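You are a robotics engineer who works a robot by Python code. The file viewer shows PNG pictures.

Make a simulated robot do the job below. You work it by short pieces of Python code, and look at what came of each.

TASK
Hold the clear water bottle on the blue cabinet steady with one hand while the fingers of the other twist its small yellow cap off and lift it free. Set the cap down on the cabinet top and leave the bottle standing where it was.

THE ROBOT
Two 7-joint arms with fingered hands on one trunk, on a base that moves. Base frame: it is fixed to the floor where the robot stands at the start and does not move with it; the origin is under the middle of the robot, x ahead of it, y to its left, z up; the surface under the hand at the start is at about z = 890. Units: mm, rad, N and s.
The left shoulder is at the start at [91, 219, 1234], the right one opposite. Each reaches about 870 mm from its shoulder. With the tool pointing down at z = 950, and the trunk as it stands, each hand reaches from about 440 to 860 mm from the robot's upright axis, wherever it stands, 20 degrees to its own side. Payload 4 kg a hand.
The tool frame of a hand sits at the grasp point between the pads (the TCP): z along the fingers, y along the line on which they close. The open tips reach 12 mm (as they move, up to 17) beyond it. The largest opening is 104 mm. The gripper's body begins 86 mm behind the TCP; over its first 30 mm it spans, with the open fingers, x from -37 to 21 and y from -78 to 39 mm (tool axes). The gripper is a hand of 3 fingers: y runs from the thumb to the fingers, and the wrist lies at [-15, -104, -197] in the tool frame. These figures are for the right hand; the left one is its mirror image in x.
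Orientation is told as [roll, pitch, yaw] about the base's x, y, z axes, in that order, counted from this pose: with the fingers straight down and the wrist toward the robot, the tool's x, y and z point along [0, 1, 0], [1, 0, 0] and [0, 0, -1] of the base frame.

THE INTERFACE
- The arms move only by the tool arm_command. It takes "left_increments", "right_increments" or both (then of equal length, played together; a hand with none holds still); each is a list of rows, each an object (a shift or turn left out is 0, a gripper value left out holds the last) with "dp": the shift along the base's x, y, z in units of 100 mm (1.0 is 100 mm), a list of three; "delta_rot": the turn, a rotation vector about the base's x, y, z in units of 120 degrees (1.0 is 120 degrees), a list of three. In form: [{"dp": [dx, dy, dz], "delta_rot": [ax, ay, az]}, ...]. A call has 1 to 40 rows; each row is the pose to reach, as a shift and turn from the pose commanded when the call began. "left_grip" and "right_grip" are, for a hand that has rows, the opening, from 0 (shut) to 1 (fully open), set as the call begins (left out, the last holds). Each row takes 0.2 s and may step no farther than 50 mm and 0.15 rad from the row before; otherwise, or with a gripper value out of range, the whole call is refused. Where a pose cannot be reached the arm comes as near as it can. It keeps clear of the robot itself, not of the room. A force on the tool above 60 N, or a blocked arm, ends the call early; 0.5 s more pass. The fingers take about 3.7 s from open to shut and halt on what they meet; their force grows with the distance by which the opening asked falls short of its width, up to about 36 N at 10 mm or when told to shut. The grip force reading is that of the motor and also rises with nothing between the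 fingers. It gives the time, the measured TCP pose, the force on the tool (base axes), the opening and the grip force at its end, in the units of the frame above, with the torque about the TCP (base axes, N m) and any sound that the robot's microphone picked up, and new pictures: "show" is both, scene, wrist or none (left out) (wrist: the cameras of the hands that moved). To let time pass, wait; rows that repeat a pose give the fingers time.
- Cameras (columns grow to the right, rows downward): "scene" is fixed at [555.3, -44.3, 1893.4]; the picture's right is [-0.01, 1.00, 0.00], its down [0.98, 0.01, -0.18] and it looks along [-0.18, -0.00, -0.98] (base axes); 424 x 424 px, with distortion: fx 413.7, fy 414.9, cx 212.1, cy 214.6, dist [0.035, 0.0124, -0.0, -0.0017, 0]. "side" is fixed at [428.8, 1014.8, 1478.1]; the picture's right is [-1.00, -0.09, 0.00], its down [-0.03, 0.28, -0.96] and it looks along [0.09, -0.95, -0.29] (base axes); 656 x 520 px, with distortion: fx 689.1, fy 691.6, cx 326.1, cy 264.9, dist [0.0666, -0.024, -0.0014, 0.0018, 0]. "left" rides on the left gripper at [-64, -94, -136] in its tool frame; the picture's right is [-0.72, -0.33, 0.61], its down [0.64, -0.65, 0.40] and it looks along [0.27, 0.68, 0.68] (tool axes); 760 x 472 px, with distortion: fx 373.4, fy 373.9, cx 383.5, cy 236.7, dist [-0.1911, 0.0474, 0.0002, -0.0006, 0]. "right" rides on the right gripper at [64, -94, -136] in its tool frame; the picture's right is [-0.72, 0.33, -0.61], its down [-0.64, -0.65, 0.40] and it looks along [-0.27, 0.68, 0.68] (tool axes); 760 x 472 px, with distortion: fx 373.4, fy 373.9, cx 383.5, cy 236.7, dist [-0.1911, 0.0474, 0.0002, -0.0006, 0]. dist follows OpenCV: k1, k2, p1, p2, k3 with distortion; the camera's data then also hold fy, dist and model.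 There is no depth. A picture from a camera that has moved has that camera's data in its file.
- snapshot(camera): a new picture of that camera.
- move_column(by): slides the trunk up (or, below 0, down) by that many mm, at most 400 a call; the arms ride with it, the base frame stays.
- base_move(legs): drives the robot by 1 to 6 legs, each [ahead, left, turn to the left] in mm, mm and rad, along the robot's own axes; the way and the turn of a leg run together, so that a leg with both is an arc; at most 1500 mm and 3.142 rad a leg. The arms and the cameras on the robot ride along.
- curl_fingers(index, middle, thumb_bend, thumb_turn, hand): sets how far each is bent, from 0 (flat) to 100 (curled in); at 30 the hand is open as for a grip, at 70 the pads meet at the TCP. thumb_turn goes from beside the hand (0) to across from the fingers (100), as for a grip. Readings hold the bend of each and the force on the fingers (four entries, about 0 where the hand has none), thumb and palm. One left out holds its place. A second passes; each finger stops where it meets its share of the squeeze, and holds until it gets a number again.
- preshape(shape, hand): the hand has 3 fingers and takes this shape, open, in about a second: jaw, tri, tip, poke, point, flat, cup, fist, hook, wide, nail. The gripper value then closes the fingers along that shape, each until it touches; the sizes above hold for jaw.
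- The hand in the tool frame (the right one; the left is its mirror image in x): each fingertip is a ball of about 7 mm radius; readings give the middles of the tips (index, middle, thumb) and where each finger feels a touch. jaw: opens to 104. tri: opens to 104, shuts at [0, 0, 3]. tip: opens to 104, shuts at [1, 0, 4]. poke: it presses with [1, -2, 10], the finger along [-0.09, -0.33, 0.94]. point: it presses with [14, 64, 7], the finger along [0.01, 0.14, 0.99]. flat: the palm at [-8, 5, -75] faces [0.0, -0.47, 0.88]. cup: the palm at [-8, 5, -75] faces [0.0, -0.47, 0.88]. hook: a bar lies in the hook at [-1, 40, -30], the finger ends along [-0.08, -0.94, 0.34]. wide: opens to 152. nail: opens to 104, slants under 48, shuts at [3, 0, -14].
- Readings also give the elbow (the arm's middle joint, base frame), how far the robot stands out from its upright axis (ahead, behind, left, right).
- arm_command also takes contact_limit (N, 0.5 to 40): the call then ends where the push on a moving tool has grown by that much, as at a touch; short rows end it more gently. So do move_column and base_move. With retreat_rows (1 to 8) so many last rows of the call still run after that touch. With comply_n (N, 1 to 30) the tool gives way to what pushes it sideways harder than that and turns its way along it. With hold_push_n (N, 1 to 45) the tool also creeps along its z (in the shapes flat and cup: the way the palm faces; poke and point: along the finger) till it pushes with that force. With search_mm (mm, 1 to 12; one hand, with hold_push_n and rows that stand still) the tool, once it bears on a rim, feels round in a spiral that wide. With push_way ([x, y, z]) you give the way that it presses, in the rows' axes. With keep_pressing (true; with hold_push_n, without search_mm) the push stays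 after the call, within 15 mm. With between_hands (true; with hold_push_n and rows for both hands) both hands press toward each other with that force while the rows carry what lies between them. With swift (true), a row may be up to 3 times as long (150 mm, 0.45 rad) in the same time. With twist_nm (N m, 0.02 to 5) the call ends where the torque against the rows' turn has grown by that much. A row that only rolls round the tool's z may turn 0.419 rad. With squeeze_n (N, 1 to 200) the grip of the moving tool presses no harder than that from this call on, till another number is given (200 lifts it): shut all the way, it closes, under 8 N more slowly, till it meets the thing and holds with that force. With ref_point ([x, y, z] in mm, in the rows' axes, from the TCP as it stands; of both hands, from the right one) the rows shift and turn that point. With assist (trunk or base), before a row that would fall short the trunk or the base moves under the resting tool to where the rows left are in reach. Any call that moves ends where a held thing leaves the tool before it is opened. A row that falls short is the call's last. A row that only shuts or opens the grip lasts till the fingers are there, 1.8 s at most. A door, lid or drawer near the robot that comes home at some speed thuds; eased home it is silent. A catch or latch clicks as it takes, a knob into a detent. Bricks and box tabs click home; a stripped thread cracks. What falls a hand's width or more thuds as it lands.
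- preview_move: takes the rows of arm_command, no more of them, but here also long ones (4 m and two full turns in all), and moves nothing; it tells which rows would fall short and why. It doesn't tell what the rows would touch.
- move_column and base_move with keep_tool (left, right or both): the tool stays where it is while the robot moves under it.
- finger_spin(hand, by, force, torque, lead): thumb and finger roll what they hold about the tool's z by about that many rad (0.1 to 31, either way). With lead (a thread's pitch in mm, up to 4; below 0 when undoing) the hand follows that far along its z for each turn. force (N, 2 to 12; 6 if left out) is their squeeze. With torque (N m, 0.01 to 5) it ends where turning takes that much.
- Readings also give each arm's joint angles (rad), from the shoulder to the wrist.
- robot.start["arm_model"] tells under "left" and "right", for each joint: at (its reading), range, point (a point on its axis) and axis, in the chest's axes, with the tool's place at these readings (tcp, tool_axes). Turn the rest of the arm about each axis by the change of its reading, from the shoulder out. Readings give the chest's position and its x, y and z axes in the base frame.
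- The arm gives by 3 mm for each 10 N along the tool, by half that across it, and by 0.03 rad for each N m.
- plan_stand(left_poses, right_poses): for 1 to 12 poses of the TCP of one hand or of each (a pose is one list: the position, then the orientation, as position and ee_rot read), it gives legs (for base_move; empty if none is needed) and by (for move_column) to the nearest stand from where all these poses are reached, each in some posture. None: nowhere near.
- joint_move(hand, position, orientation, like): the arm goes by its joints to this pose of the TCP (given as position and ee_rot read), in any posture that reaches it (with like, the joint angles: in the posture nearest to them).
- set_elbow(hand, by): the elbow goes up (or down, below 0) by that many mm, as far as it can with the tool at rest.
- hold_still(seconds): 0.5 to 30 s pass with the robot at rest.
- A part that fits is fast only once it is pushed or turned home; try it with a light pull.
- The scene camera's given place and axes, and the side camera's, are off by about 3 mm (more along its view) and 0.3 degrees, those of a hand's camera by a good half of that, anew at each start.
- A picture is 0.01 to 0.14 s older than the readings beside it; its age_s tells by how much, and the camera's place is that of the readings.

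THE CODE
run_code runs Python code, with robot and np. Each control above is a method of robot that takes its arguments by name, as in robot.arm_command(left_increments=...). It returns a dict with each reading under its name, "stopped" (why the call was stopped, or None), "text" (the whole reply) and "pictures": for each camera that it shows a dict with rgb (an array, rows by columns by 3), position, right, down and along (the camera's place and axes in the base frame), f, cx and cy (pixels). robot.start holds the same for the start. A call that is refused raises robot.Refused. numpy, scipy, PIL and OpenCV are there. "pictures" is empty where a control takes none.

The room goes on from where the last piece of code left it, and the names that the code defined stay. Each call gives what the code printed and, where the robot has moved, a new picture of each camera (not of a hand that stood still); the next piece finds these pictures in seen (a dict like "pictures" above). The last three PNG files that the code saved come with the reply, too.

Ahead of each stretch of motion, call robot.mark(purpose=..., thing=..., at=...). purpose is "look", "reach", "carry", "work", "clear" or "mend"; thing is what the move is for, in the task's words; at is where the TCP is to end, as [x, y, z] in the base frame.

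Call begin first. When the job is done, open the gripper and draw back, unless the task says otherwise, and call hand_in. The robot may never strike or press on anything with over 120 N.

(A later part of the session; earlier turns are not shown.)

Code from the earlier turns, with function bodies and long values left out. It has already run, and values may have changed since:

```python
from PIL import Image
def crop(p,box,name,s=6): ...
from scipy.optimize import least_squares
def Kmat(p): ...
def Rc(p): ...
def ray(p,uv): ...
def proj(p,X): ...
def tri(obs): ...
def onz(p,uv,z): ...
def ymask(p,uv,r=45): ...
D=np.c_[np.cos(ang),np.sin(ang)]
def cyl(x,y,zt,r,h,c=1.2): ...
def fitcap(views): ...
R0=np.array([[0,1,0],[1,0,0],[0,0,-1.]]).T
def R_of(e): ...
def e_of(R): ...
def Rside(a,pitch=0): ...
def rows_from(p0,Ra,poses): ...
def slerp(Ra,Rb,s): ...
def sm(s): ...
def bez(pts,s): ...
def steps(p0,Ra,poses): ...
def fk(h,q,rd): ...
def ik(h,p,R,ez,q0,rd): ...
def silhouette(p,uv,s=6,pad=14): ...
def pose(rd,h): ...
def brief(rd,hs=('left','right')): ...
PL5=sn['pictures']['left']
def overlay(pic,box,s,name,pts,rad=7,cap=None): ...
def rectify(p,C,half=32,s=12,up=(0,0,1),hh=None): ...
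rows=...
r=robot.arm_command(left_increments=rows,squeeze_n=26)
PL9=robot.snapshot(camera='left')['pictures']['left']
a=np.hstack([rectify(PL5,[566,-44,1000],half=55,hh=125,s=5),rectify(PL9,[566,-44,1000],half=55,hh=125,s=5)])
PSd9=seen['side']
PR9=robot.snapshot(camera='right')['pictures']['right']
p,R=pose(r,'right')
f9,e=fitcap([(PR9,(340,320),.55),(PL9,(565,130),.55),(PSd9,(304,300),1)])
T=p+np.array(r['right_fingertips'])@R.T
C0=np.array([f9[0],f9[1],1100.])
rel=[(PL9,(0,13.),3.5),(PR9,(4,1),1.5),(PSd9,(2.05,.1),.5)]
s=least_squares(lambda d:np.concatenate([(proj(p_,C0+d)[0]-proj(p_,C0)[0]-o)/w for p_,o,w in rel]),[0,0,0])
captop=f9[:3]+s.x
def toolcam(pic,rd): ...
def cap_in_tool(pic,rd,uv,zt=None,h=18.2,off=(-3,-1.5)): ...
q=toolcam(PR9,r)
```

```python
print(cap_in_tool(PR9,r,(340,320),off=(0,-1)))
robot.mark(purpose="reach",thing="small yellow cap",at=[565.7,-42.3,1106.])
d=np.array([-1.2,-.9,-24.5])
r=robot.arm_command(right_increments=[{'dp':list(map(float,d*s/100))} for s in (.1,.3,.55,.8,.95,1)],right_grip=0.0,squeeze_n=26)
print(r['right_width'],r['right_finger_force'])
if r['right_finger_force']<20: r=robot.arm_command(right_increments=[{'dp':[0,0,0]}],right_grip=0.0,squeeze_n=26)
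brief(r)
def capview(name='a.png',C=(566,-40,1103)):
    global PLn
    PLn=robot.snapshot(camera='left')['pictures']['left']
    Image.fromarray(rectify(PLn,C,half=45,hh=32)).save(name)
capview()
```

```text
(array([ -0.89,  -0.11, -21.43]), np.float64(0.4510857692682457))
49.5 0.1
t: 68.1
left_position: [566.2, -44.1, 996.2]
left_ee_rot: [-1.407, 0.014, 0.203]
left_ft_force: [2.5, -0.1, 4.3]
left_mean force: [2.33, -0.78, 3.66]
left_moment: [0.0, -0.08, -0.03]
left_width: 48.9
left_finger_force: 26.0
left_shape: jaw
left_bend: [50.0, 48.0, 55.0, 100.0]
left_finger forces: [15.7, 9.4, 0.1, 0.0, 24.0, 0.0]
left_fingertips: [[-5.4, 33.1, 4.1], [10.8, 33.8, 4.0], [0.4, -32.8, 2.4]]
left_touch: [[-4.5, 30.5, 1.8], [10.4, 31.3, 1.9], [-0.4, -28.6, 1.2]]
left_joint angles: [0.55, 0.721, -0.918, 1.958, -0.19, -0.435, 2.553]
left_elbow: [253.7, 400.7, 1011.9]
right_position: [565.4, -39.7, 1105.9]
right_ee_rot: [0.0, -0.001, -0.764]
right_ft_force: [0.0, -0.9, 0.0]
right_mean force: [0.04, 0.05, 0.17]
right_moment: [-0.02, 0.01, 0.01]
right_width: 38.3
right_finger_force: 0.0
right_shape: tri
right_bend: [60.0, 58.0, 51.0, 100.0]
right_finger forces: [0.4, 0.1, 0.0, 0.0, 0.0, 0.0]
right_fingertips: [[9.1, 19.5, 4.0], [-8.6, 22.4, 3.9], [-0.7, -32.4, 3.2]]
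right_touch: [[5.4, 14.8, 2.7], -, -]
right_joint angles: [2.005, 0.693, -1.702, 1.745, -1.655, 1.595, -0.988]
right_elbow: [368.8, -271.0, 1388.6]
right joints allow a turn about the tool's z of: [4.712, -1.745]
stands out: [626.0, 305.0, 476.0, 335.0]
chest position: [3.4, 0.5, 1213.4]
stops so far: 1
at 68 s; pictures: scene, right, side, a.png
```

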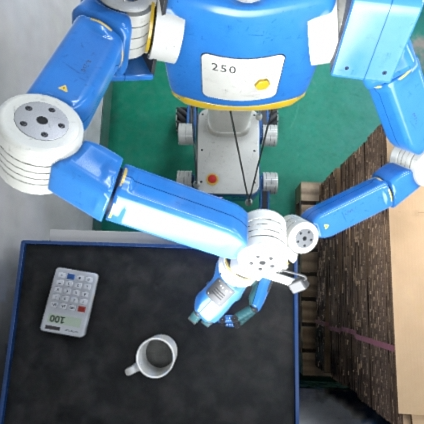

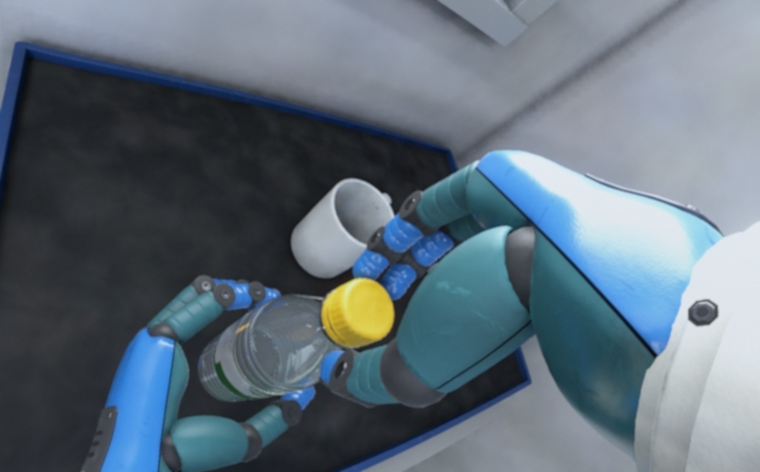

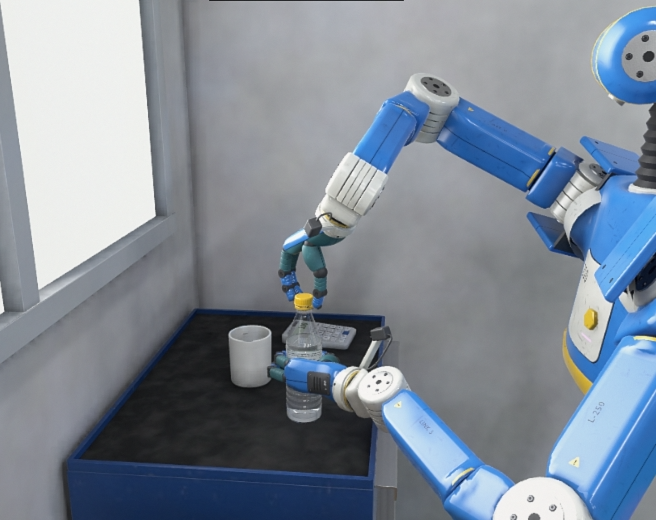

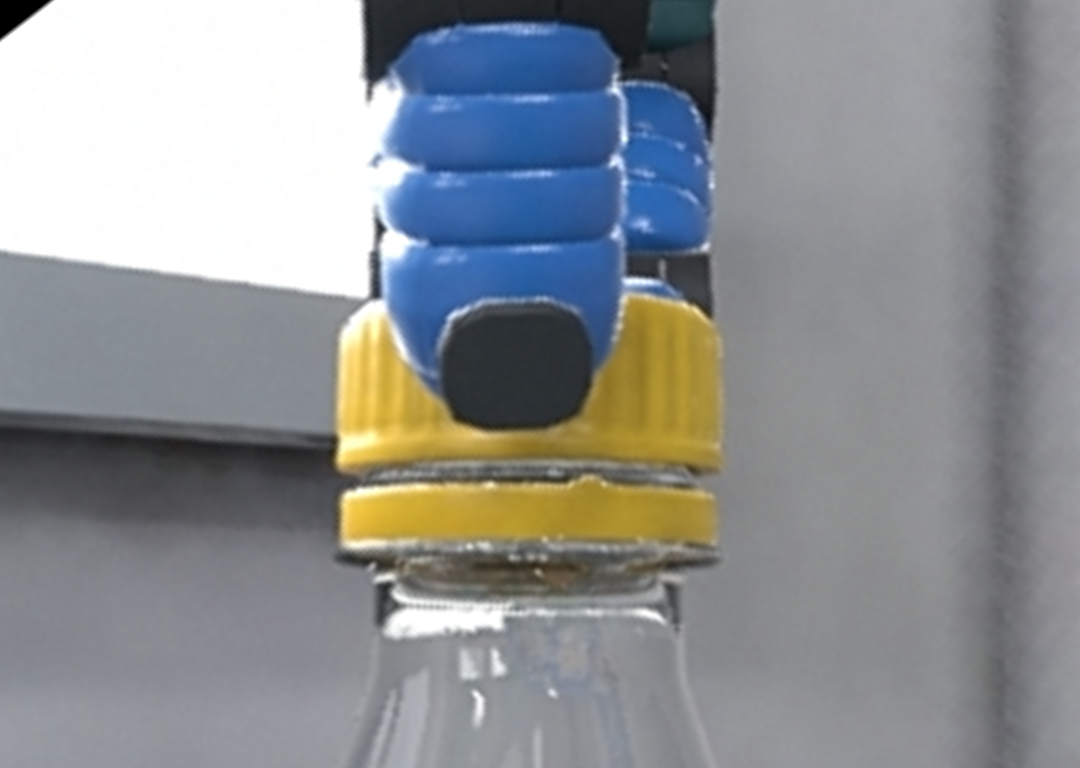

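```python
r=robot.arm_command(right_increments=[{'dp':[0,0,0]}]*5,right_grip=0.0,squeeze_n=26)
brief(r)
capview()
```

```text
t: 69.9
left_position: [564.6, -44.1, 996.1]
left_ee_rot: [-1.406, 0.013, 0.205]
left_ft_force: [-1.7, 1.3, 4.7]
left_mean force: [-0.25, 1.18, 4.5]
left_moment: [-0.01, -0.11, 0.06]
left_width: 48.8
left_finger_force: 26.0
left_shape: jaw
left_bend: [50.0, 49.0, 55.0, 100.0]
left_finger forces: [14.5, 9.1, 0.1, 0.1, 24.8, 0.0]
left_fingertips: [[-5.4, 33.1, 4.1], [10.8, 33.8, 4.0], [0.4, -32.8, 2.4]]
left_touch: [[-4.9, 29.6, 2.6], [10.6, 30.3, 2.0], [-0.2, -29.7, 1.3]]
left_joint angles: [0.546, 0.723, -0.916, 1.962, -0.192, -0.436, 2.552]
left_elbow: [253.6, 402.3, 1015.6]
right_position: [565.6, -40.0, 1105.6]
right_ee_rot: [-0.001, -0.007, -0.766]
right_ft_force: [1.2, -2.4, 0.0]
right_mean force: [1.37, -1.43, 0.25]
right_moment: [-0.09, -0.03, -0.08]
right_width: 21.9
right_finger_force: 25.7
right_shape: tri
right_bend: [64.0, 64.0, 57.0, 100.0]
right_finger forces: [12.5, 13.5, 0.0, 0.1, 21.9, 0.1]
right_fingertips: [[8.6, 14.5, 4.5], [-8.3, 15.1, 2.9], [1.1, -22.8, 2.8]]
right_touch: [[8.3, 11.3, 2.6], [-5.6, 12.1, 6.3], [-0.1, -18.0, 1.8]]
right_joint angles: [2.005, 0.691, -1.703, 1.744, -1.655, 1.597, -0.986]
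right_elbow: [371.7, -269.7, 1392.4]
right joints allow a turn about the tool's z of: [4.712, -1.745]
stands out: [625.0, 305.0, 477.0, 334.0]
chest position: [3.2, 0.7, 1213.4]
stops so far: 1
at 70 s; pictures: scene, right, side, a.png
```

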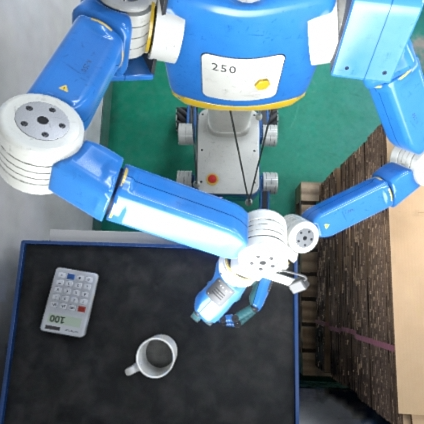

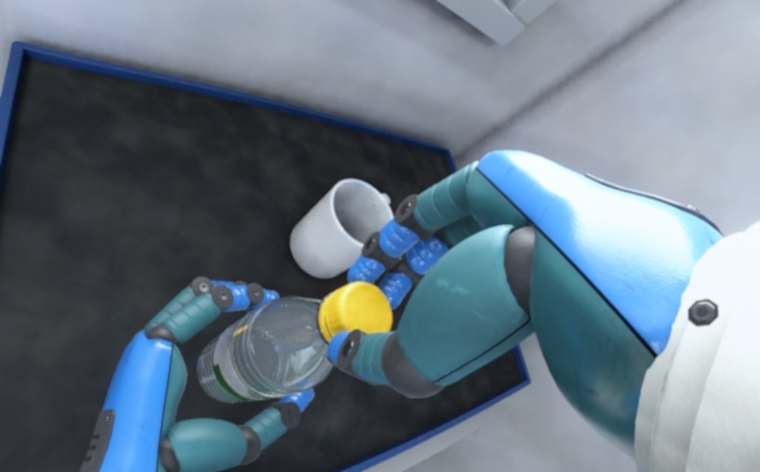

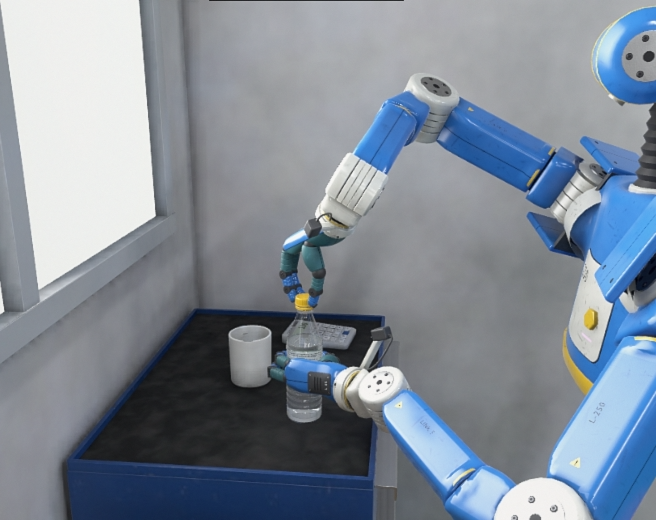

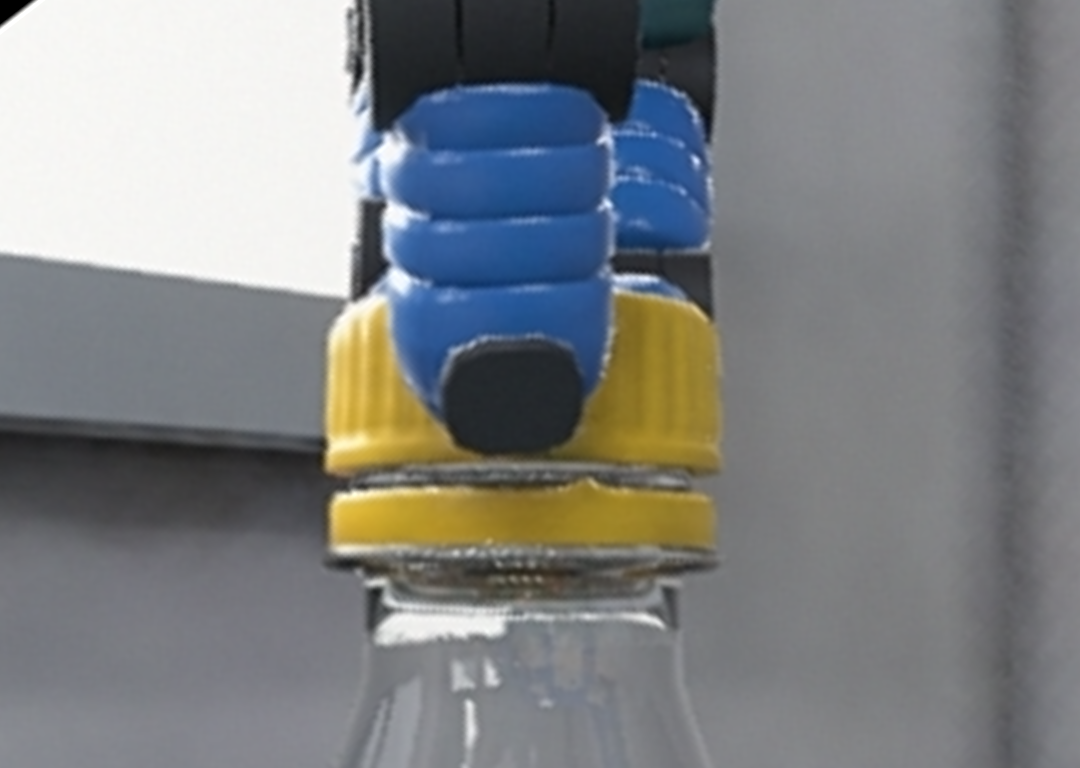

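```python
robot.mark(purpose="work",thing="small yellow cap",at=[566.,-41.,1110.])
yaw=-0.764
ct=np.array([0.5,-3.0,0])   # cap axis in the tool frame when gripped
def turn_rows(y0,angs,ct0,ct1=None,shift=(0,0,0),lead=0.0):
    ct1=ct0 if ct1 is None else ct1;rows=[]
    for a in angs:
        s=a/angs[-1]
        dp=R_of([0,0,y0])@ct0-R_of([0,0,y0+a])@(ct0+(ct1-ct0)*s)+np.array(shift)*s+[0,0,lead*a/(2*np.pi)]
        rows.append({'dp':list(map(float,dp/100)),'delta_rot':[0,0,float(a/np.radians(120))]})
    return rows
angs=[.05,.12,.2,.3,.4,.5]
r=robot.arm_command(right_increments=turn_rows(yaw,angs,ct,shift=R_of([0,0,yaw])@[0,1.5,0],lead=3.0))
yaw+=angs[-1]
brief(r)
capview()
```

```text
t: 71.6
left_position: [566.6, -43.5, 995.7]
left_ee_rot: [-1.403, 0.013, 0.216]
left_ft_force: [1.5, 2.8, 3.2]
left_moment: [0.02, -0.1, 0.36]
left_width: 48.4
left_finger_force: 26.3
left_shape: jaw
left_bend: [50.0, 49.0, 55.0, 100.0]
left_finger forces: [14.5, 9.0, 0.1, 0.1, 24.1, 0.0]
left_fingertips: [[-5.0, 33.3, 3.5], [10.5, 35.3, 3.6], [-1.6, -33.2, 2.8]]
left_touch: [[-4.2, 29.0, 3.1], [11.1, 30.8, 2.1], [-1.0, -29.6, 0.0]]
left_joint angles: [0.545, 0.719, -0.913, 1.963, -0.195, -0.447, 2.552]
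left_elbow: [253.7, 401.8, 1011.6]
right_position: [566.8, -41.3, 1105.0]
right_ee_rot: [-0.005, -0.008, -0.269]
right_ft_force: [0.1, -1.7, 0.0]
right_moment: [-0.17, -0.08, -0.41]
right_width: 19.5
right_finger_force: 26.4
right_shape: tri
right_bend: [62.0, 67.0, 58.0, 98.0]
right_finger forces: [14.4, 20.9, 0.0, 0.0, 24.1, 0.1]
right_fingertips: [[10.2, 15.9, 3.7], [-10.3, 11.9, 2.8], [6.3, -22.0, 3.1]]
right_touch: [[8.0, 13.3, 3.5], [-6.7, 9.3, 8.6], [6.8, -17.6, 2.6]]
right_joint angles: [1.969, 0.85, -1.679, 1.908, -1.82, 1.349, -1.367]
right_elbow: [355.3, -317.3, 1389.8]
right joints allow a turn about the tool's z of: [5.236, -1.222]
stands out: [626.0, 305.0, 476.0, 389.0]
chest position: [3.5, 0.6, 1214.7]
stops so far: 1
at 72 s; pictures: scene, right, side, a.png
```

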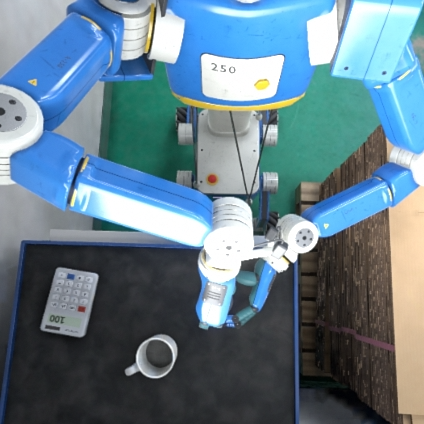

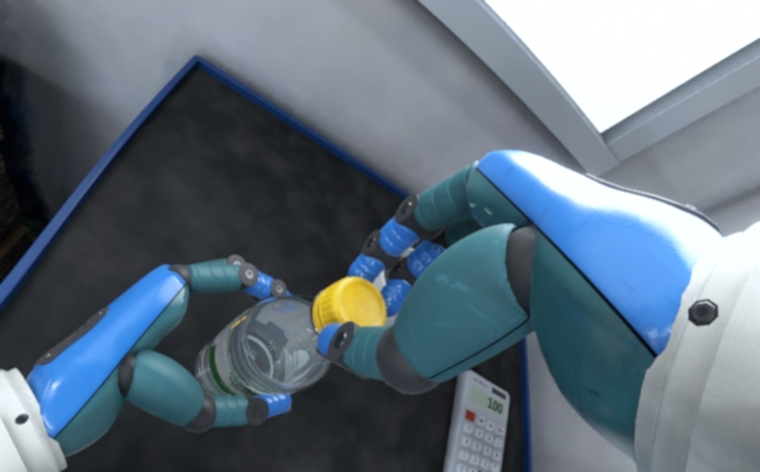

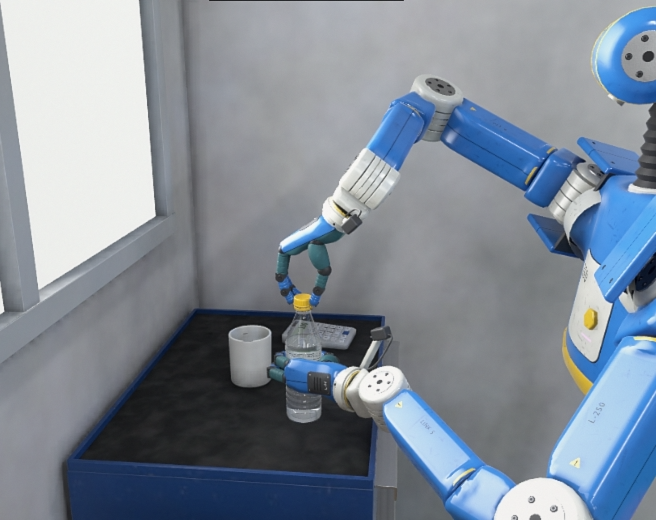

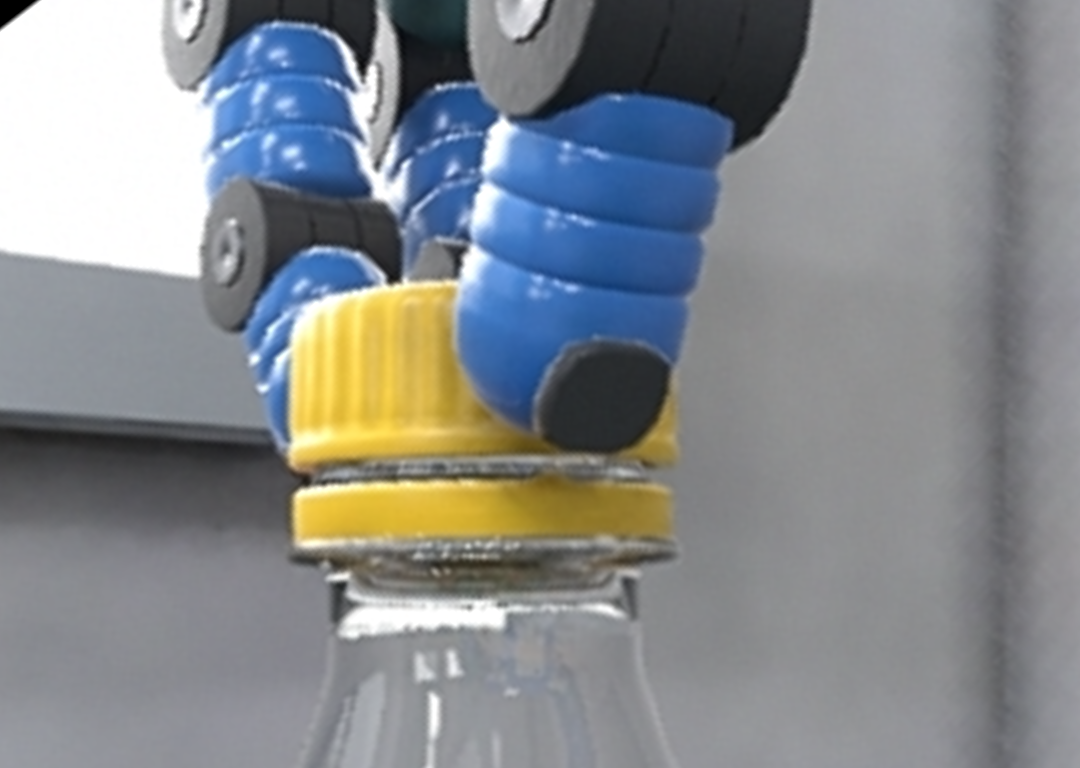

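```python
PLa=PLn
ct=np.array([3.3,-3.1,0])
angs=[.03,.1,.2,.3,.4]
r=robot.arm_command(right_increments=turn_rows(yaw,angs,ct,shift=R_of([0,0,yaw])@[-2.5,0,0],lead=3.0),right_grip=0.0,squeeze_n=35)
yaw+=angs[-1]
brief(r)
capview()
```

```text
t: 73.2
left_position: [565.1, -45.3, 996.5]
left_ee_rot: [-1.405, 0.016, 0.204]
left_ft_force: [-0.5, -2.8, 4.3]
left_moment: [0.1, 0.01, 0.03]
left_width: 48.0
left_finger_force: 25.9
left_shape: jaw
left_bend: [50.0, 49.0, 55.0, 100.0]
left_finger forces: [16.0, 7.7, 0.0, 0.1, 23.3, 0.1]
left_fingertips: [[-5.0, 33.3, 3.5], [10.0, 35.5, 5.0], [-0.2, -32.1, 2.8]]
left_touch: [[-5.4, 29.0, 3.0], [10.8, 30.4, 3.6], [-1.8, -27.9, -0.3]]
left_joint angles: [0.55, 0.717, -0.92, 1.962, -0.19, -0.44, 2.552]
left_elbow: [252.6, 403.6, 1012.3]
right_position: [566.9, -41.3, 1104.3]
right_ee_rot: [0.005, -0.007, 0.142]
right_ft_force: [0.6, 2.8, -0.5]
right_moment: [0.06, -0.12, 0.01]
right_width: 16.9
right_finger_force: 35.0
right_shape: tri
right_bend: [70.0, 64.0, 58.0, 100.0]
right_finger forces: [18.2, 17.0, 0.0, 0.1, 29.7, 0.0]
right_fingertips: [[10.1, 10.3, 1.5], [-8.7, 16.1, 2.9], [-16.3, -19.8, 0.3]]
right_touch: [[7.7, 7.2, 2.5], [-8.6, 11.0, 2.6], [-13.8, -16.3, -0.7]]
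right_joint angles: [1.904, 0.977, -1.642, 1.967, -1.859, 1.098, -1.758]
right_elbow: [343.2, -362.4, 1373.1]
right joints allow a turn about the tool's z of: [5.585, -0.698]
stands out: [624.0, 305.0, 475.0, 433.0]
chest position: [4.0, -0.4, 1214.5]
stops so far: 1
at 73 s; pictures: scene, right, left, side, a.png
```

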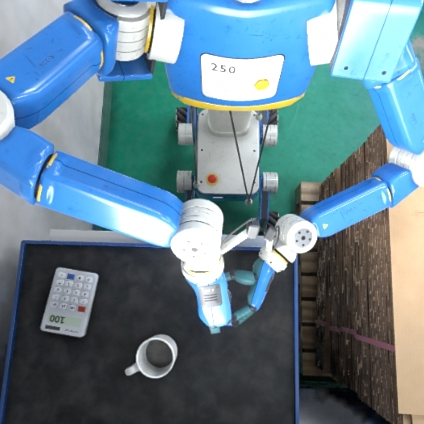

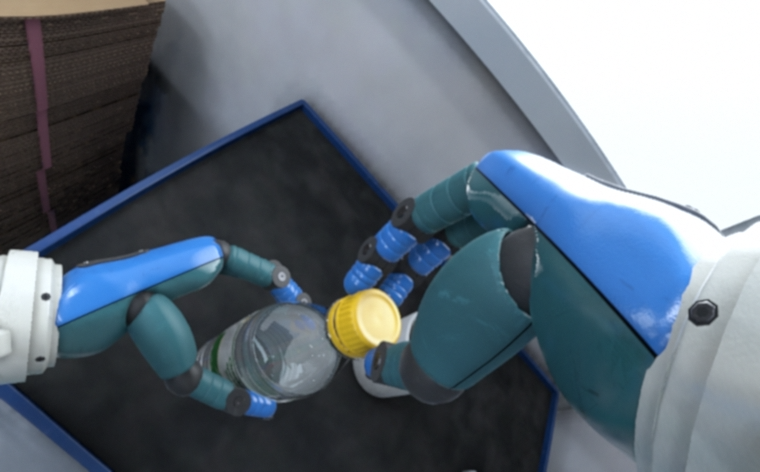

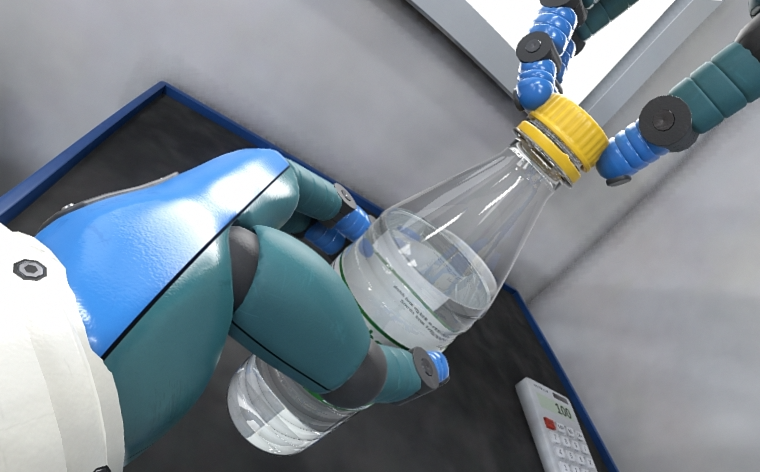

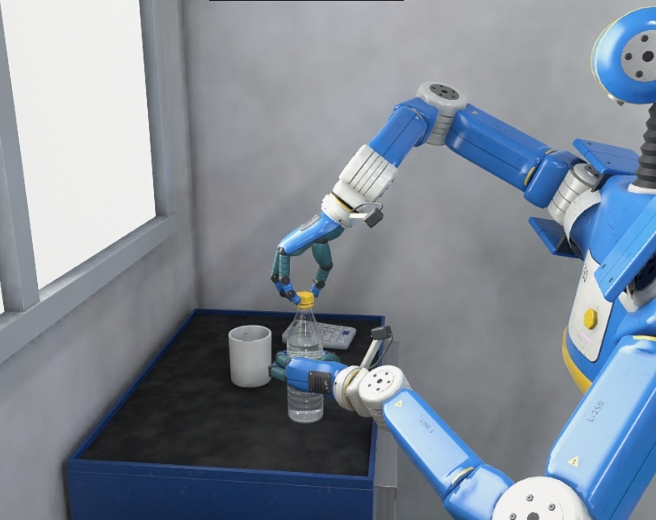

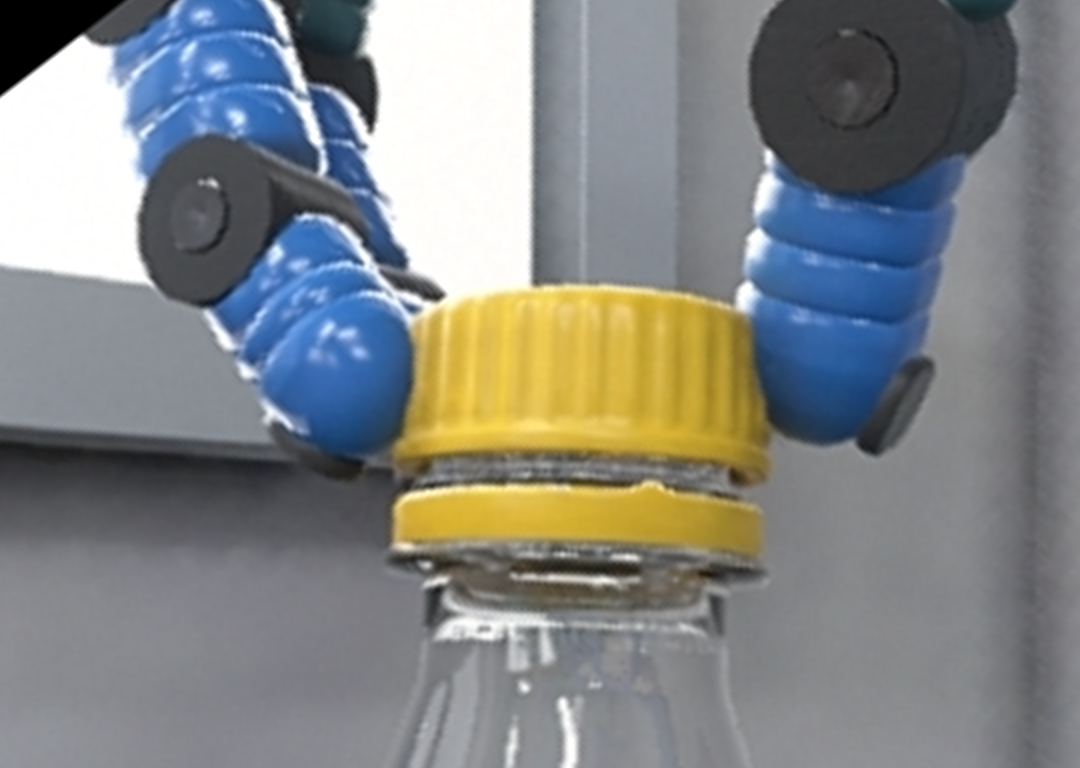

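```python
angs=[.06,.18,.32,.46,.58,.64]
r=robot.arm_command(right_increments=turn_rows(yaw,angs,np.zeros(3),shift=[1.5,3.0,0],lead=4.0),right_grip=0.0,squeeze_n=8)
yaw+=angs[-1]
brief(r)
capview()
```

```text
t: 75.1
left_position: [565.4, -43.2, 995.0]
left_ee_rot: [-1.402, 0.02, 0.206]
left_ft_force: [0.8, 0.3, 3.8]
left_moment: [0.02, 0.09, 0.03]
left_width: 48.0
left_finger_force: 26.0
left_shape: jaw
left_bend: [50.0, 49.0, 55.0, 100.0]
left_finger forces: [14.6, 8.6, 0.0, 0.0, 22.5, 0.0]
left_fingertips: [[-5.6, 32.6, 4.2], [10.0, 35.5, 5.0], [-0.2, -32.1, 2.8]]
left_touch: [[-5.5, 29.2, 3.3], [10.9, 29.6, 2.7], [-1.0, -27.9, 0.0]]
left_joint angles: [0.553, 0.724, -0.922, 1.963, -0.183, -0.442, 2.553]
left_elbow: [254.0, 399.6, 1010.0]
right_position: [570.4, -38.7, 1106.4]
right_ee_rot: [0.002, -0.007, 0.775]
right_ft_force: [-0.8, 1.1, -0.1]
right_moment: [0.03, 0.02, -0.05]
right_width: 24.8
right_finger_force: 5.9
right_shape: tri
right_bend: [63.0, 64.0, 56.0, 100.0]
right_finger forces: [3.4, 1.4, 0.0, 0.0, 4.4, 0.0]
right_fingertips: [[9.3, 16.3, 4.1], [-8.5, 14.7, 4.6], [0.4, -25.8, 2.5]]
right_touch: [[6.0, 11.4, 4.0], [-6.9, 9.2, 1.8], [0.9, -18.8, 1.4]]
right_joint angles: [1.785, 1.073, -1.564, 1.873, -1.522, 0.796, -2.677]
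right_elbow: [337.1, -396.4, 1347.2]
right joints allow a turn about the tool's z of: [6.283, -0.175]
stands out: [624.0, 305.0, 477.0, 468.0]
chest position: [2.7, 0.4, 1212.1]
stops so far: 1
at 75 s; pictures: scene, right, side, a.png
```

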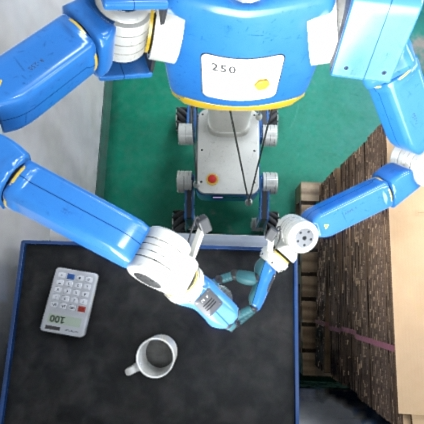

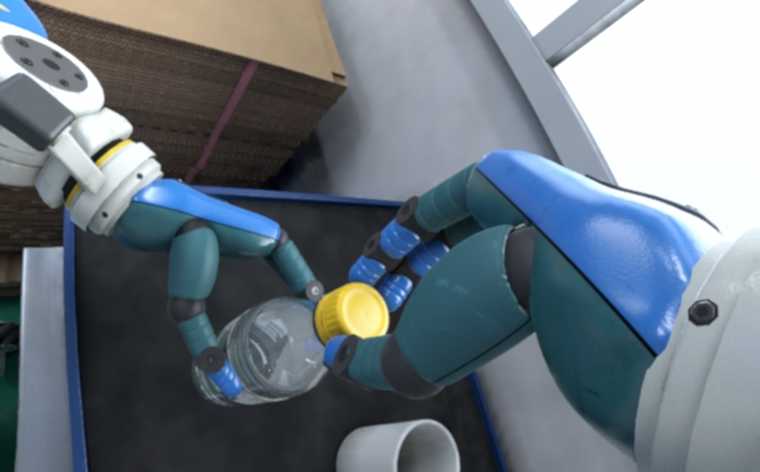

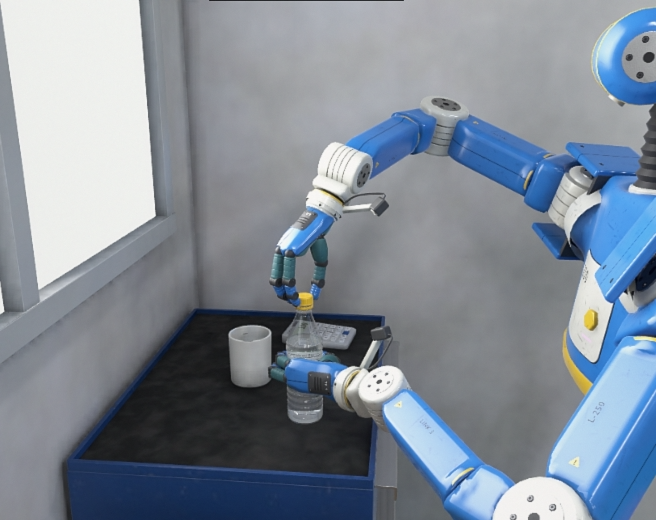

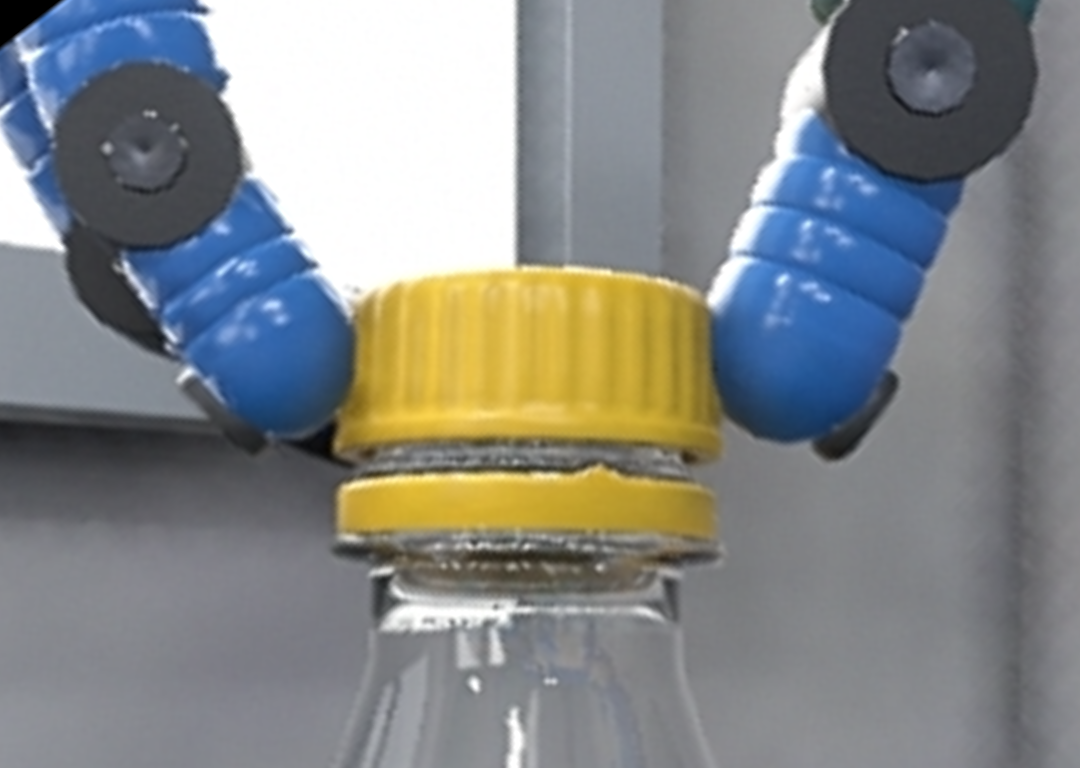

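```python
def line(r): print('t',r['t'],'R',r['right_position'],r['right_ee_rot'],'F',r['right_ft_force'],'M',r['right_moment'],'w',r['right_width'],r['right_finger forces'],r['right_fingertips'],'| L F',r['left_ft_force'],r['left_moment'],'elb',r['left_elbow'][2],r['right_elbow'],r['stopped'])
ct=np.array([1.0,-3.5,0])
def swing(to,dz=0.,shift=(0,0),lead=0.,n=8,pull=0.,**kw):
    global yaw
    A=to-yaw
    def mk(n):
        angs=[A*(0.5*sm(i/n)+0.5*i/n) for i in range(1,n+1)]
        rows=turn_rows(yaw,angs,ct,shift=[shift[0],shift[1],dz],lead=lead)
        rows[-1]['dp'][2]+=pull/100;rows[-2]['dp'][2]+=pull/200
        return rows
    try: r=robot.arm_command(right_increments=mk(n),**kw)
    except robot.Refused as e:
        print('refused',e); r=robot.arm_command(right_increments=mk(int(np.ceil(abs(A)*1.26/.148))),**kw)
    yaw=to;line(r);return r
def grip():
    r=robot.arm_command(right_increments=[{'dp':[0,0,0]}]*4,right_grip=0.0,squeeze_n=8);line(r)
    if r['right_finger forces'][4]<3:
        r=robot.arm_command(right_increments=[{'dp':[0,0,0]}]*3,right_grip=0.0,squeeze_n=8);line(r)
    return r
r=robot.arm_command(right_increments=[{'dp':[0,0,0]}],right_grip=0.42);line(r)
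assert max(r['right_finger forces'])<0.8
r=swing(-0.85,dz=1.2,shift=(0.5,0))
PRb=robot.snapshot(camera='right')['pictures']['right']
print(cap_in_tool(PRb,r,(355,312),h=19,off=(0,-1)))
capview()
```

```text
t 76.9 R [569.9, -37.9, 1105.1] [0.002, -0.007, 0.775] F [-0.2, -0.8, -0.7] M [0.0, -0.04, -0.01] w 42.6 [0.0, 0.1, 0.0, 0.1, 0.0, 0.0] [[10.4, 28.6, 3.7], [-8.3, 28.9, 4.1], [0.0, -29.7, 3.1]] | L F [-0.8, 1.9, 4.1] [-0.02, 0.1, 0.01] elb 1012.2 [337.6, -394.8, 1346.8] None
t 79.0 R [568.7, -42.0, 1107.1] [0.0, -0.001, -0.852] F [-0.7, 0.5, 0.4] M [0.0, -0.01, 0.0] w 42.6 [0.0, 0.1, 0.1, 0.0, 0.0, 0.0] [[10.4, 28.6, 3.7], [-8.3, 28.9, 4.1], [0.0, -29.7, 3.1]] | L F [-1.2, 1.0, 4.0] [0.0, 0.11, 0.03] elb 1011.0 [371.3, -262.3, 1390.7] None
(array([-3.61,  1.  , -1.57]), np.float64(1.9885819364853574))
at 79 s; pictures: scene, right, side, a.png
```

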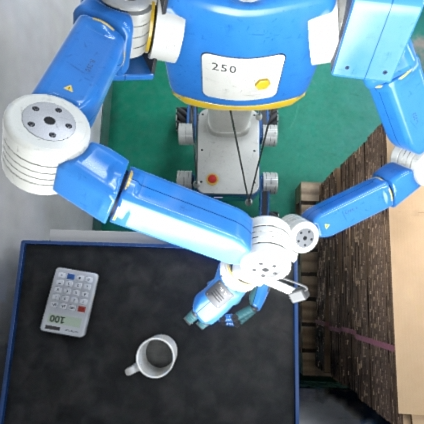

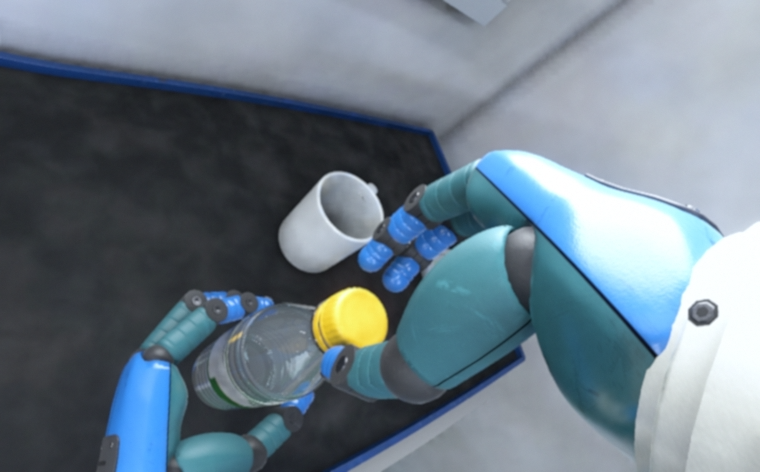

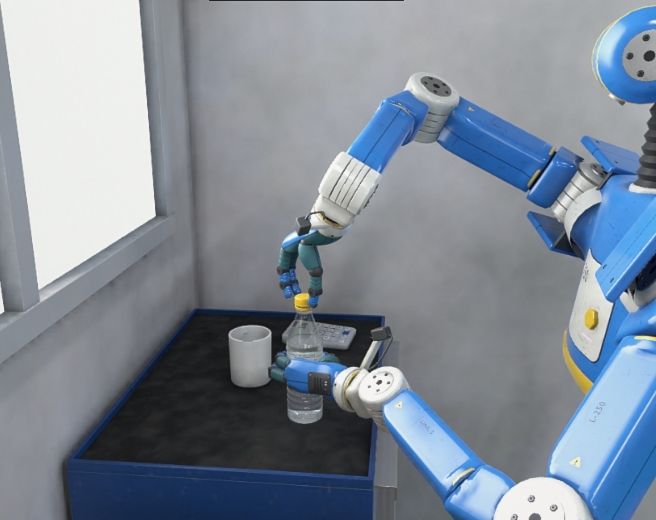

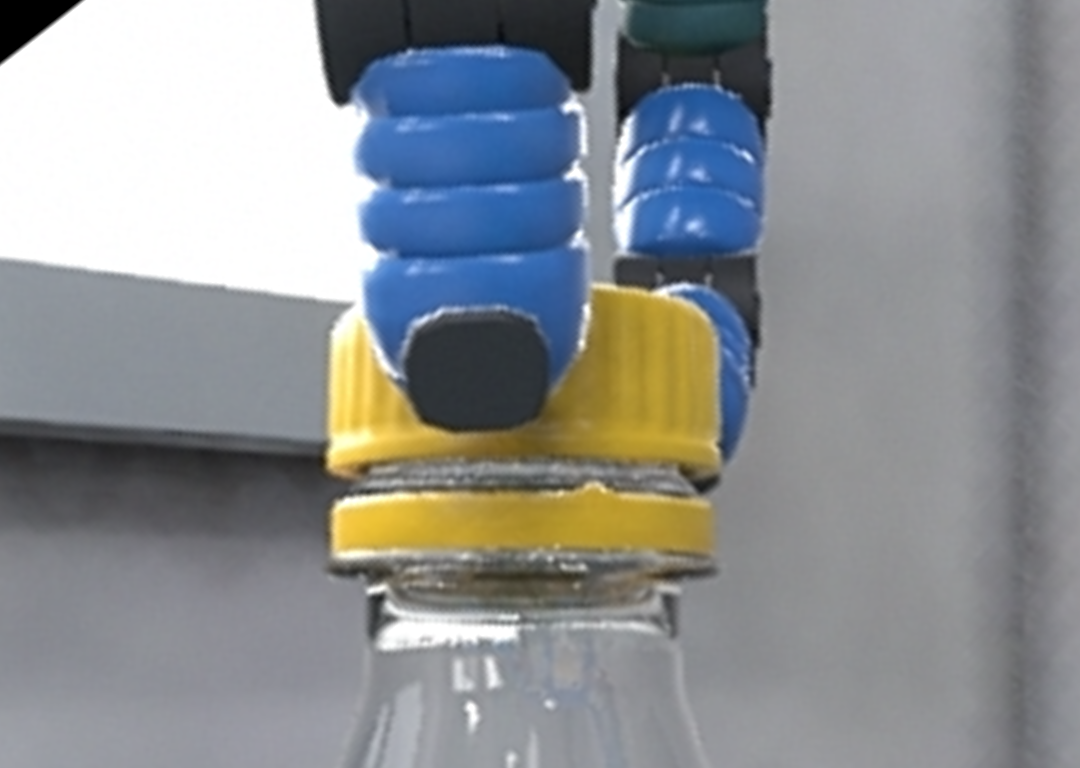

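```python
def grip(dp=(0,0,0)):
    r=robot.arm_command(right_increments=[{'dp':[v/100 for v in dp]}]*4,right_grip=0.0,squeeze_n=8);line(r)
    if r['right_finger forces'][4]<3:
        r=robot.arm_command(right_increments=[{'dp':[0,0,0]}]*3,right_grip=0.0,squeeze_n=8);line(r)
    return r
r=grip((-.7,.8,0))
assert r['right_finger forces'][4]>3 and 20<r['right_width']<30
r=swing(0.82,lead=3.0,n=10)
capview()
```

```text
t 80.2 R [568.2, -41.3, 1107.5] [0.0, -0.001, -0.85] F [1.0, -1.4, 0.4] M [-0.02, -0.01, 0.02] w 23.8 [0.5, 1.5, 0.1, 0.0, 0.6, 0.1] [[9.5, 14.6, 4.2], [-9.4, 13.1, 3.9], [0.2, -28.6, 2.8]] | L F [-1.2, 1.7, 4.0] [0.0, 0.1, -0.02] elb 1011.0 [371.3, -262.3, 1390.7] None
t 81.1 R [568.0, -41.1, 1107.2] [0.0, -0.001, -0.85] F [0.2, -1.9, 0.5] M [0.0, -0.03, -0.03] w 21.0 [4.9, 2.8, 0.0, 0.0, 6.5, 0.0] [[10.5, 11.7, 4.5], [-9.4, 13.1, 3.9], [-0.2, -27.0, 3.6]] | L F [-1.2, 0.8, 4.1] [0.0, 0.07, 0.04] elb 1013.9 [371.3, -262.3, 1390.7] None
t 83.5 R [569.7, -37.1, 1108.2] [-0.004, -0.008, 0.824] F [-1.7, 2.5, -0.3] M [0.05, 0.01, -0.02] w 20.0 [5.9, 2.9, 0.0, 0.0, 8.1, 0.1] [[10.5, 11.7, 4.5], [-8.3, 12.8, 2.6], [-0.2, -27.0, 3.6]] | L F [1.4, -1.7, 3.9] [0.02, 0.1, 0.04] elb 1013.8 [336.9, -396.2, 1346.5] None
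at 84 s; pictures: scene, right, side, a.png
```

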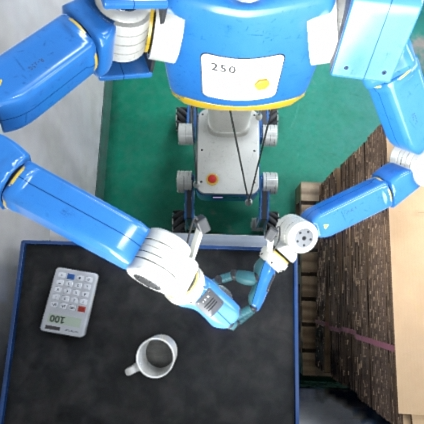

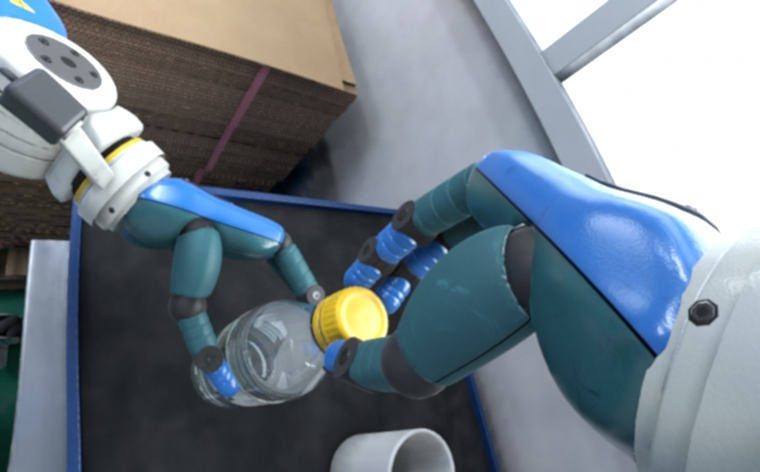

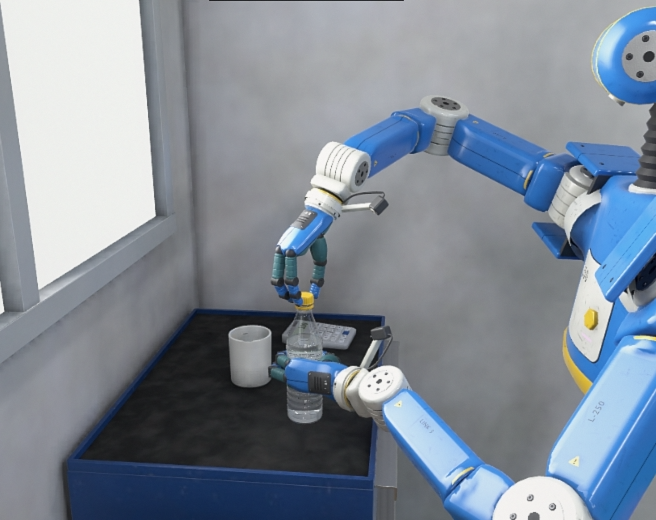

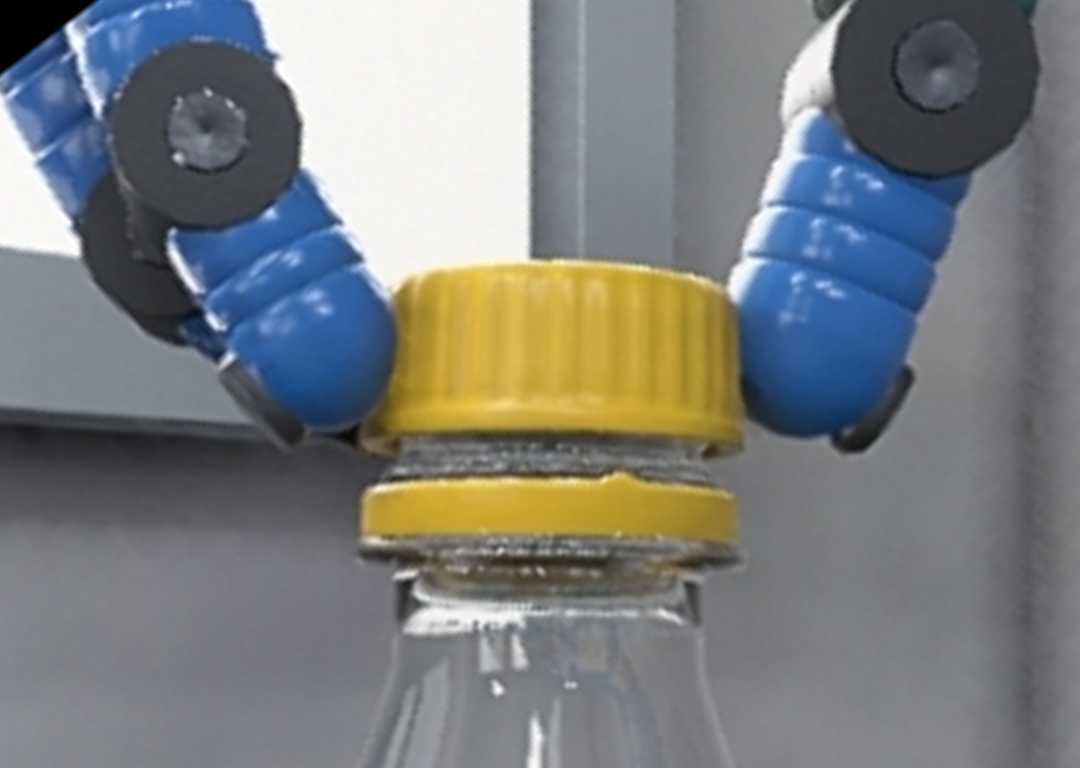

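```python
r=robot.arm_command(right_increments=[{'dp':[0,0,0]}],right_grip=0.42);line(r)
assert max(r['right_finger forces'])<0.8
r=swing(-0.85,dz=1.0,shift=(.5,-.6))
r=grip()
assert r['right_finger forces'][4]>3 and 17<r['right_width']<30
ct=np.array([0.5,-5.5,0])
r=swing(0.82,lead=3.8,n=10,pull=1.5)
capview()
```

```text
t 84.9 R [569.6, -37.1, 1108.0] [0.0, -0.006, 0.82] F [0.7, 0.4, 0.1] M [0.02, -0.01, -0.02] w 44.5 [0.0, 0.0, 0.1, 0.1, 0.0, 0.0] [[8.8, 29.5, 3.3], [-7.2, 29.0, 4.5], [0.5, -30.4, 2.6]] | L F [0.3, 0.9, 3.7] [0.0, 0.11, -0.05] elb 1013.2 [336.9, -396.2, 1346.5] None
t 86.9 R [568.6, -43.0, 1109.0] [0.006, -0.004, -0.854] F [0.0, 0.1, -0.1] M [-0.02, 0.04, -0.03] w 43.6 [0.1, 0.1, 0.0, 0.0, 0.2, 0.0] [[9.2, 29.0, 3.4], [-7.2, 29.0, 4.5], [0.5, -30.4, 2.6]] | L F [0.1, -0.5, 2.7] [0.02, 0.09, -0.03] elb 1013.2 [364.1, -261.8, 1395.8] None
t 89.3 R [568.5, -43.1, 1109.0] [0.004, -0.006, -0.849] F [-0.7, -0.2, -0.8] M [-0.02, 0.01, 0.02] w 20.1 [4.3, 3.6, 0.0, 0.0, 8.2, 0.1] [[8.6, 11.8, 4.0], [-9.0, 12.5, 3.1], [0.8, -27.3, 2.5]] | L F [1.0, -0.2, 3.2] [0.03, 0.09, -0.01] elb 1015.0 [364.1, -261.8, 1395.8] None
t 91.8 R [569.3, -35.3, 1110.3] [0.002, -0.004, 0.826] F [-1.1, 1.0, -1.6] M [0.03, 0.01, -0.05] w 20.0 [5.0, 4.3, 0.0, 0.0, 7.9, 0.0] [[8.3, 12.3, 5.3], [-9.0, 12.5, 3.1], [0.4, -27.2, 3.2]] | L F [2.2, -0.8, 2.3] [0.02, 0.07, 0.0] elb 1013.1 [335.3, -392.4, 1353.1] None
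at 92 s; pictures: scene, side, a.png
```

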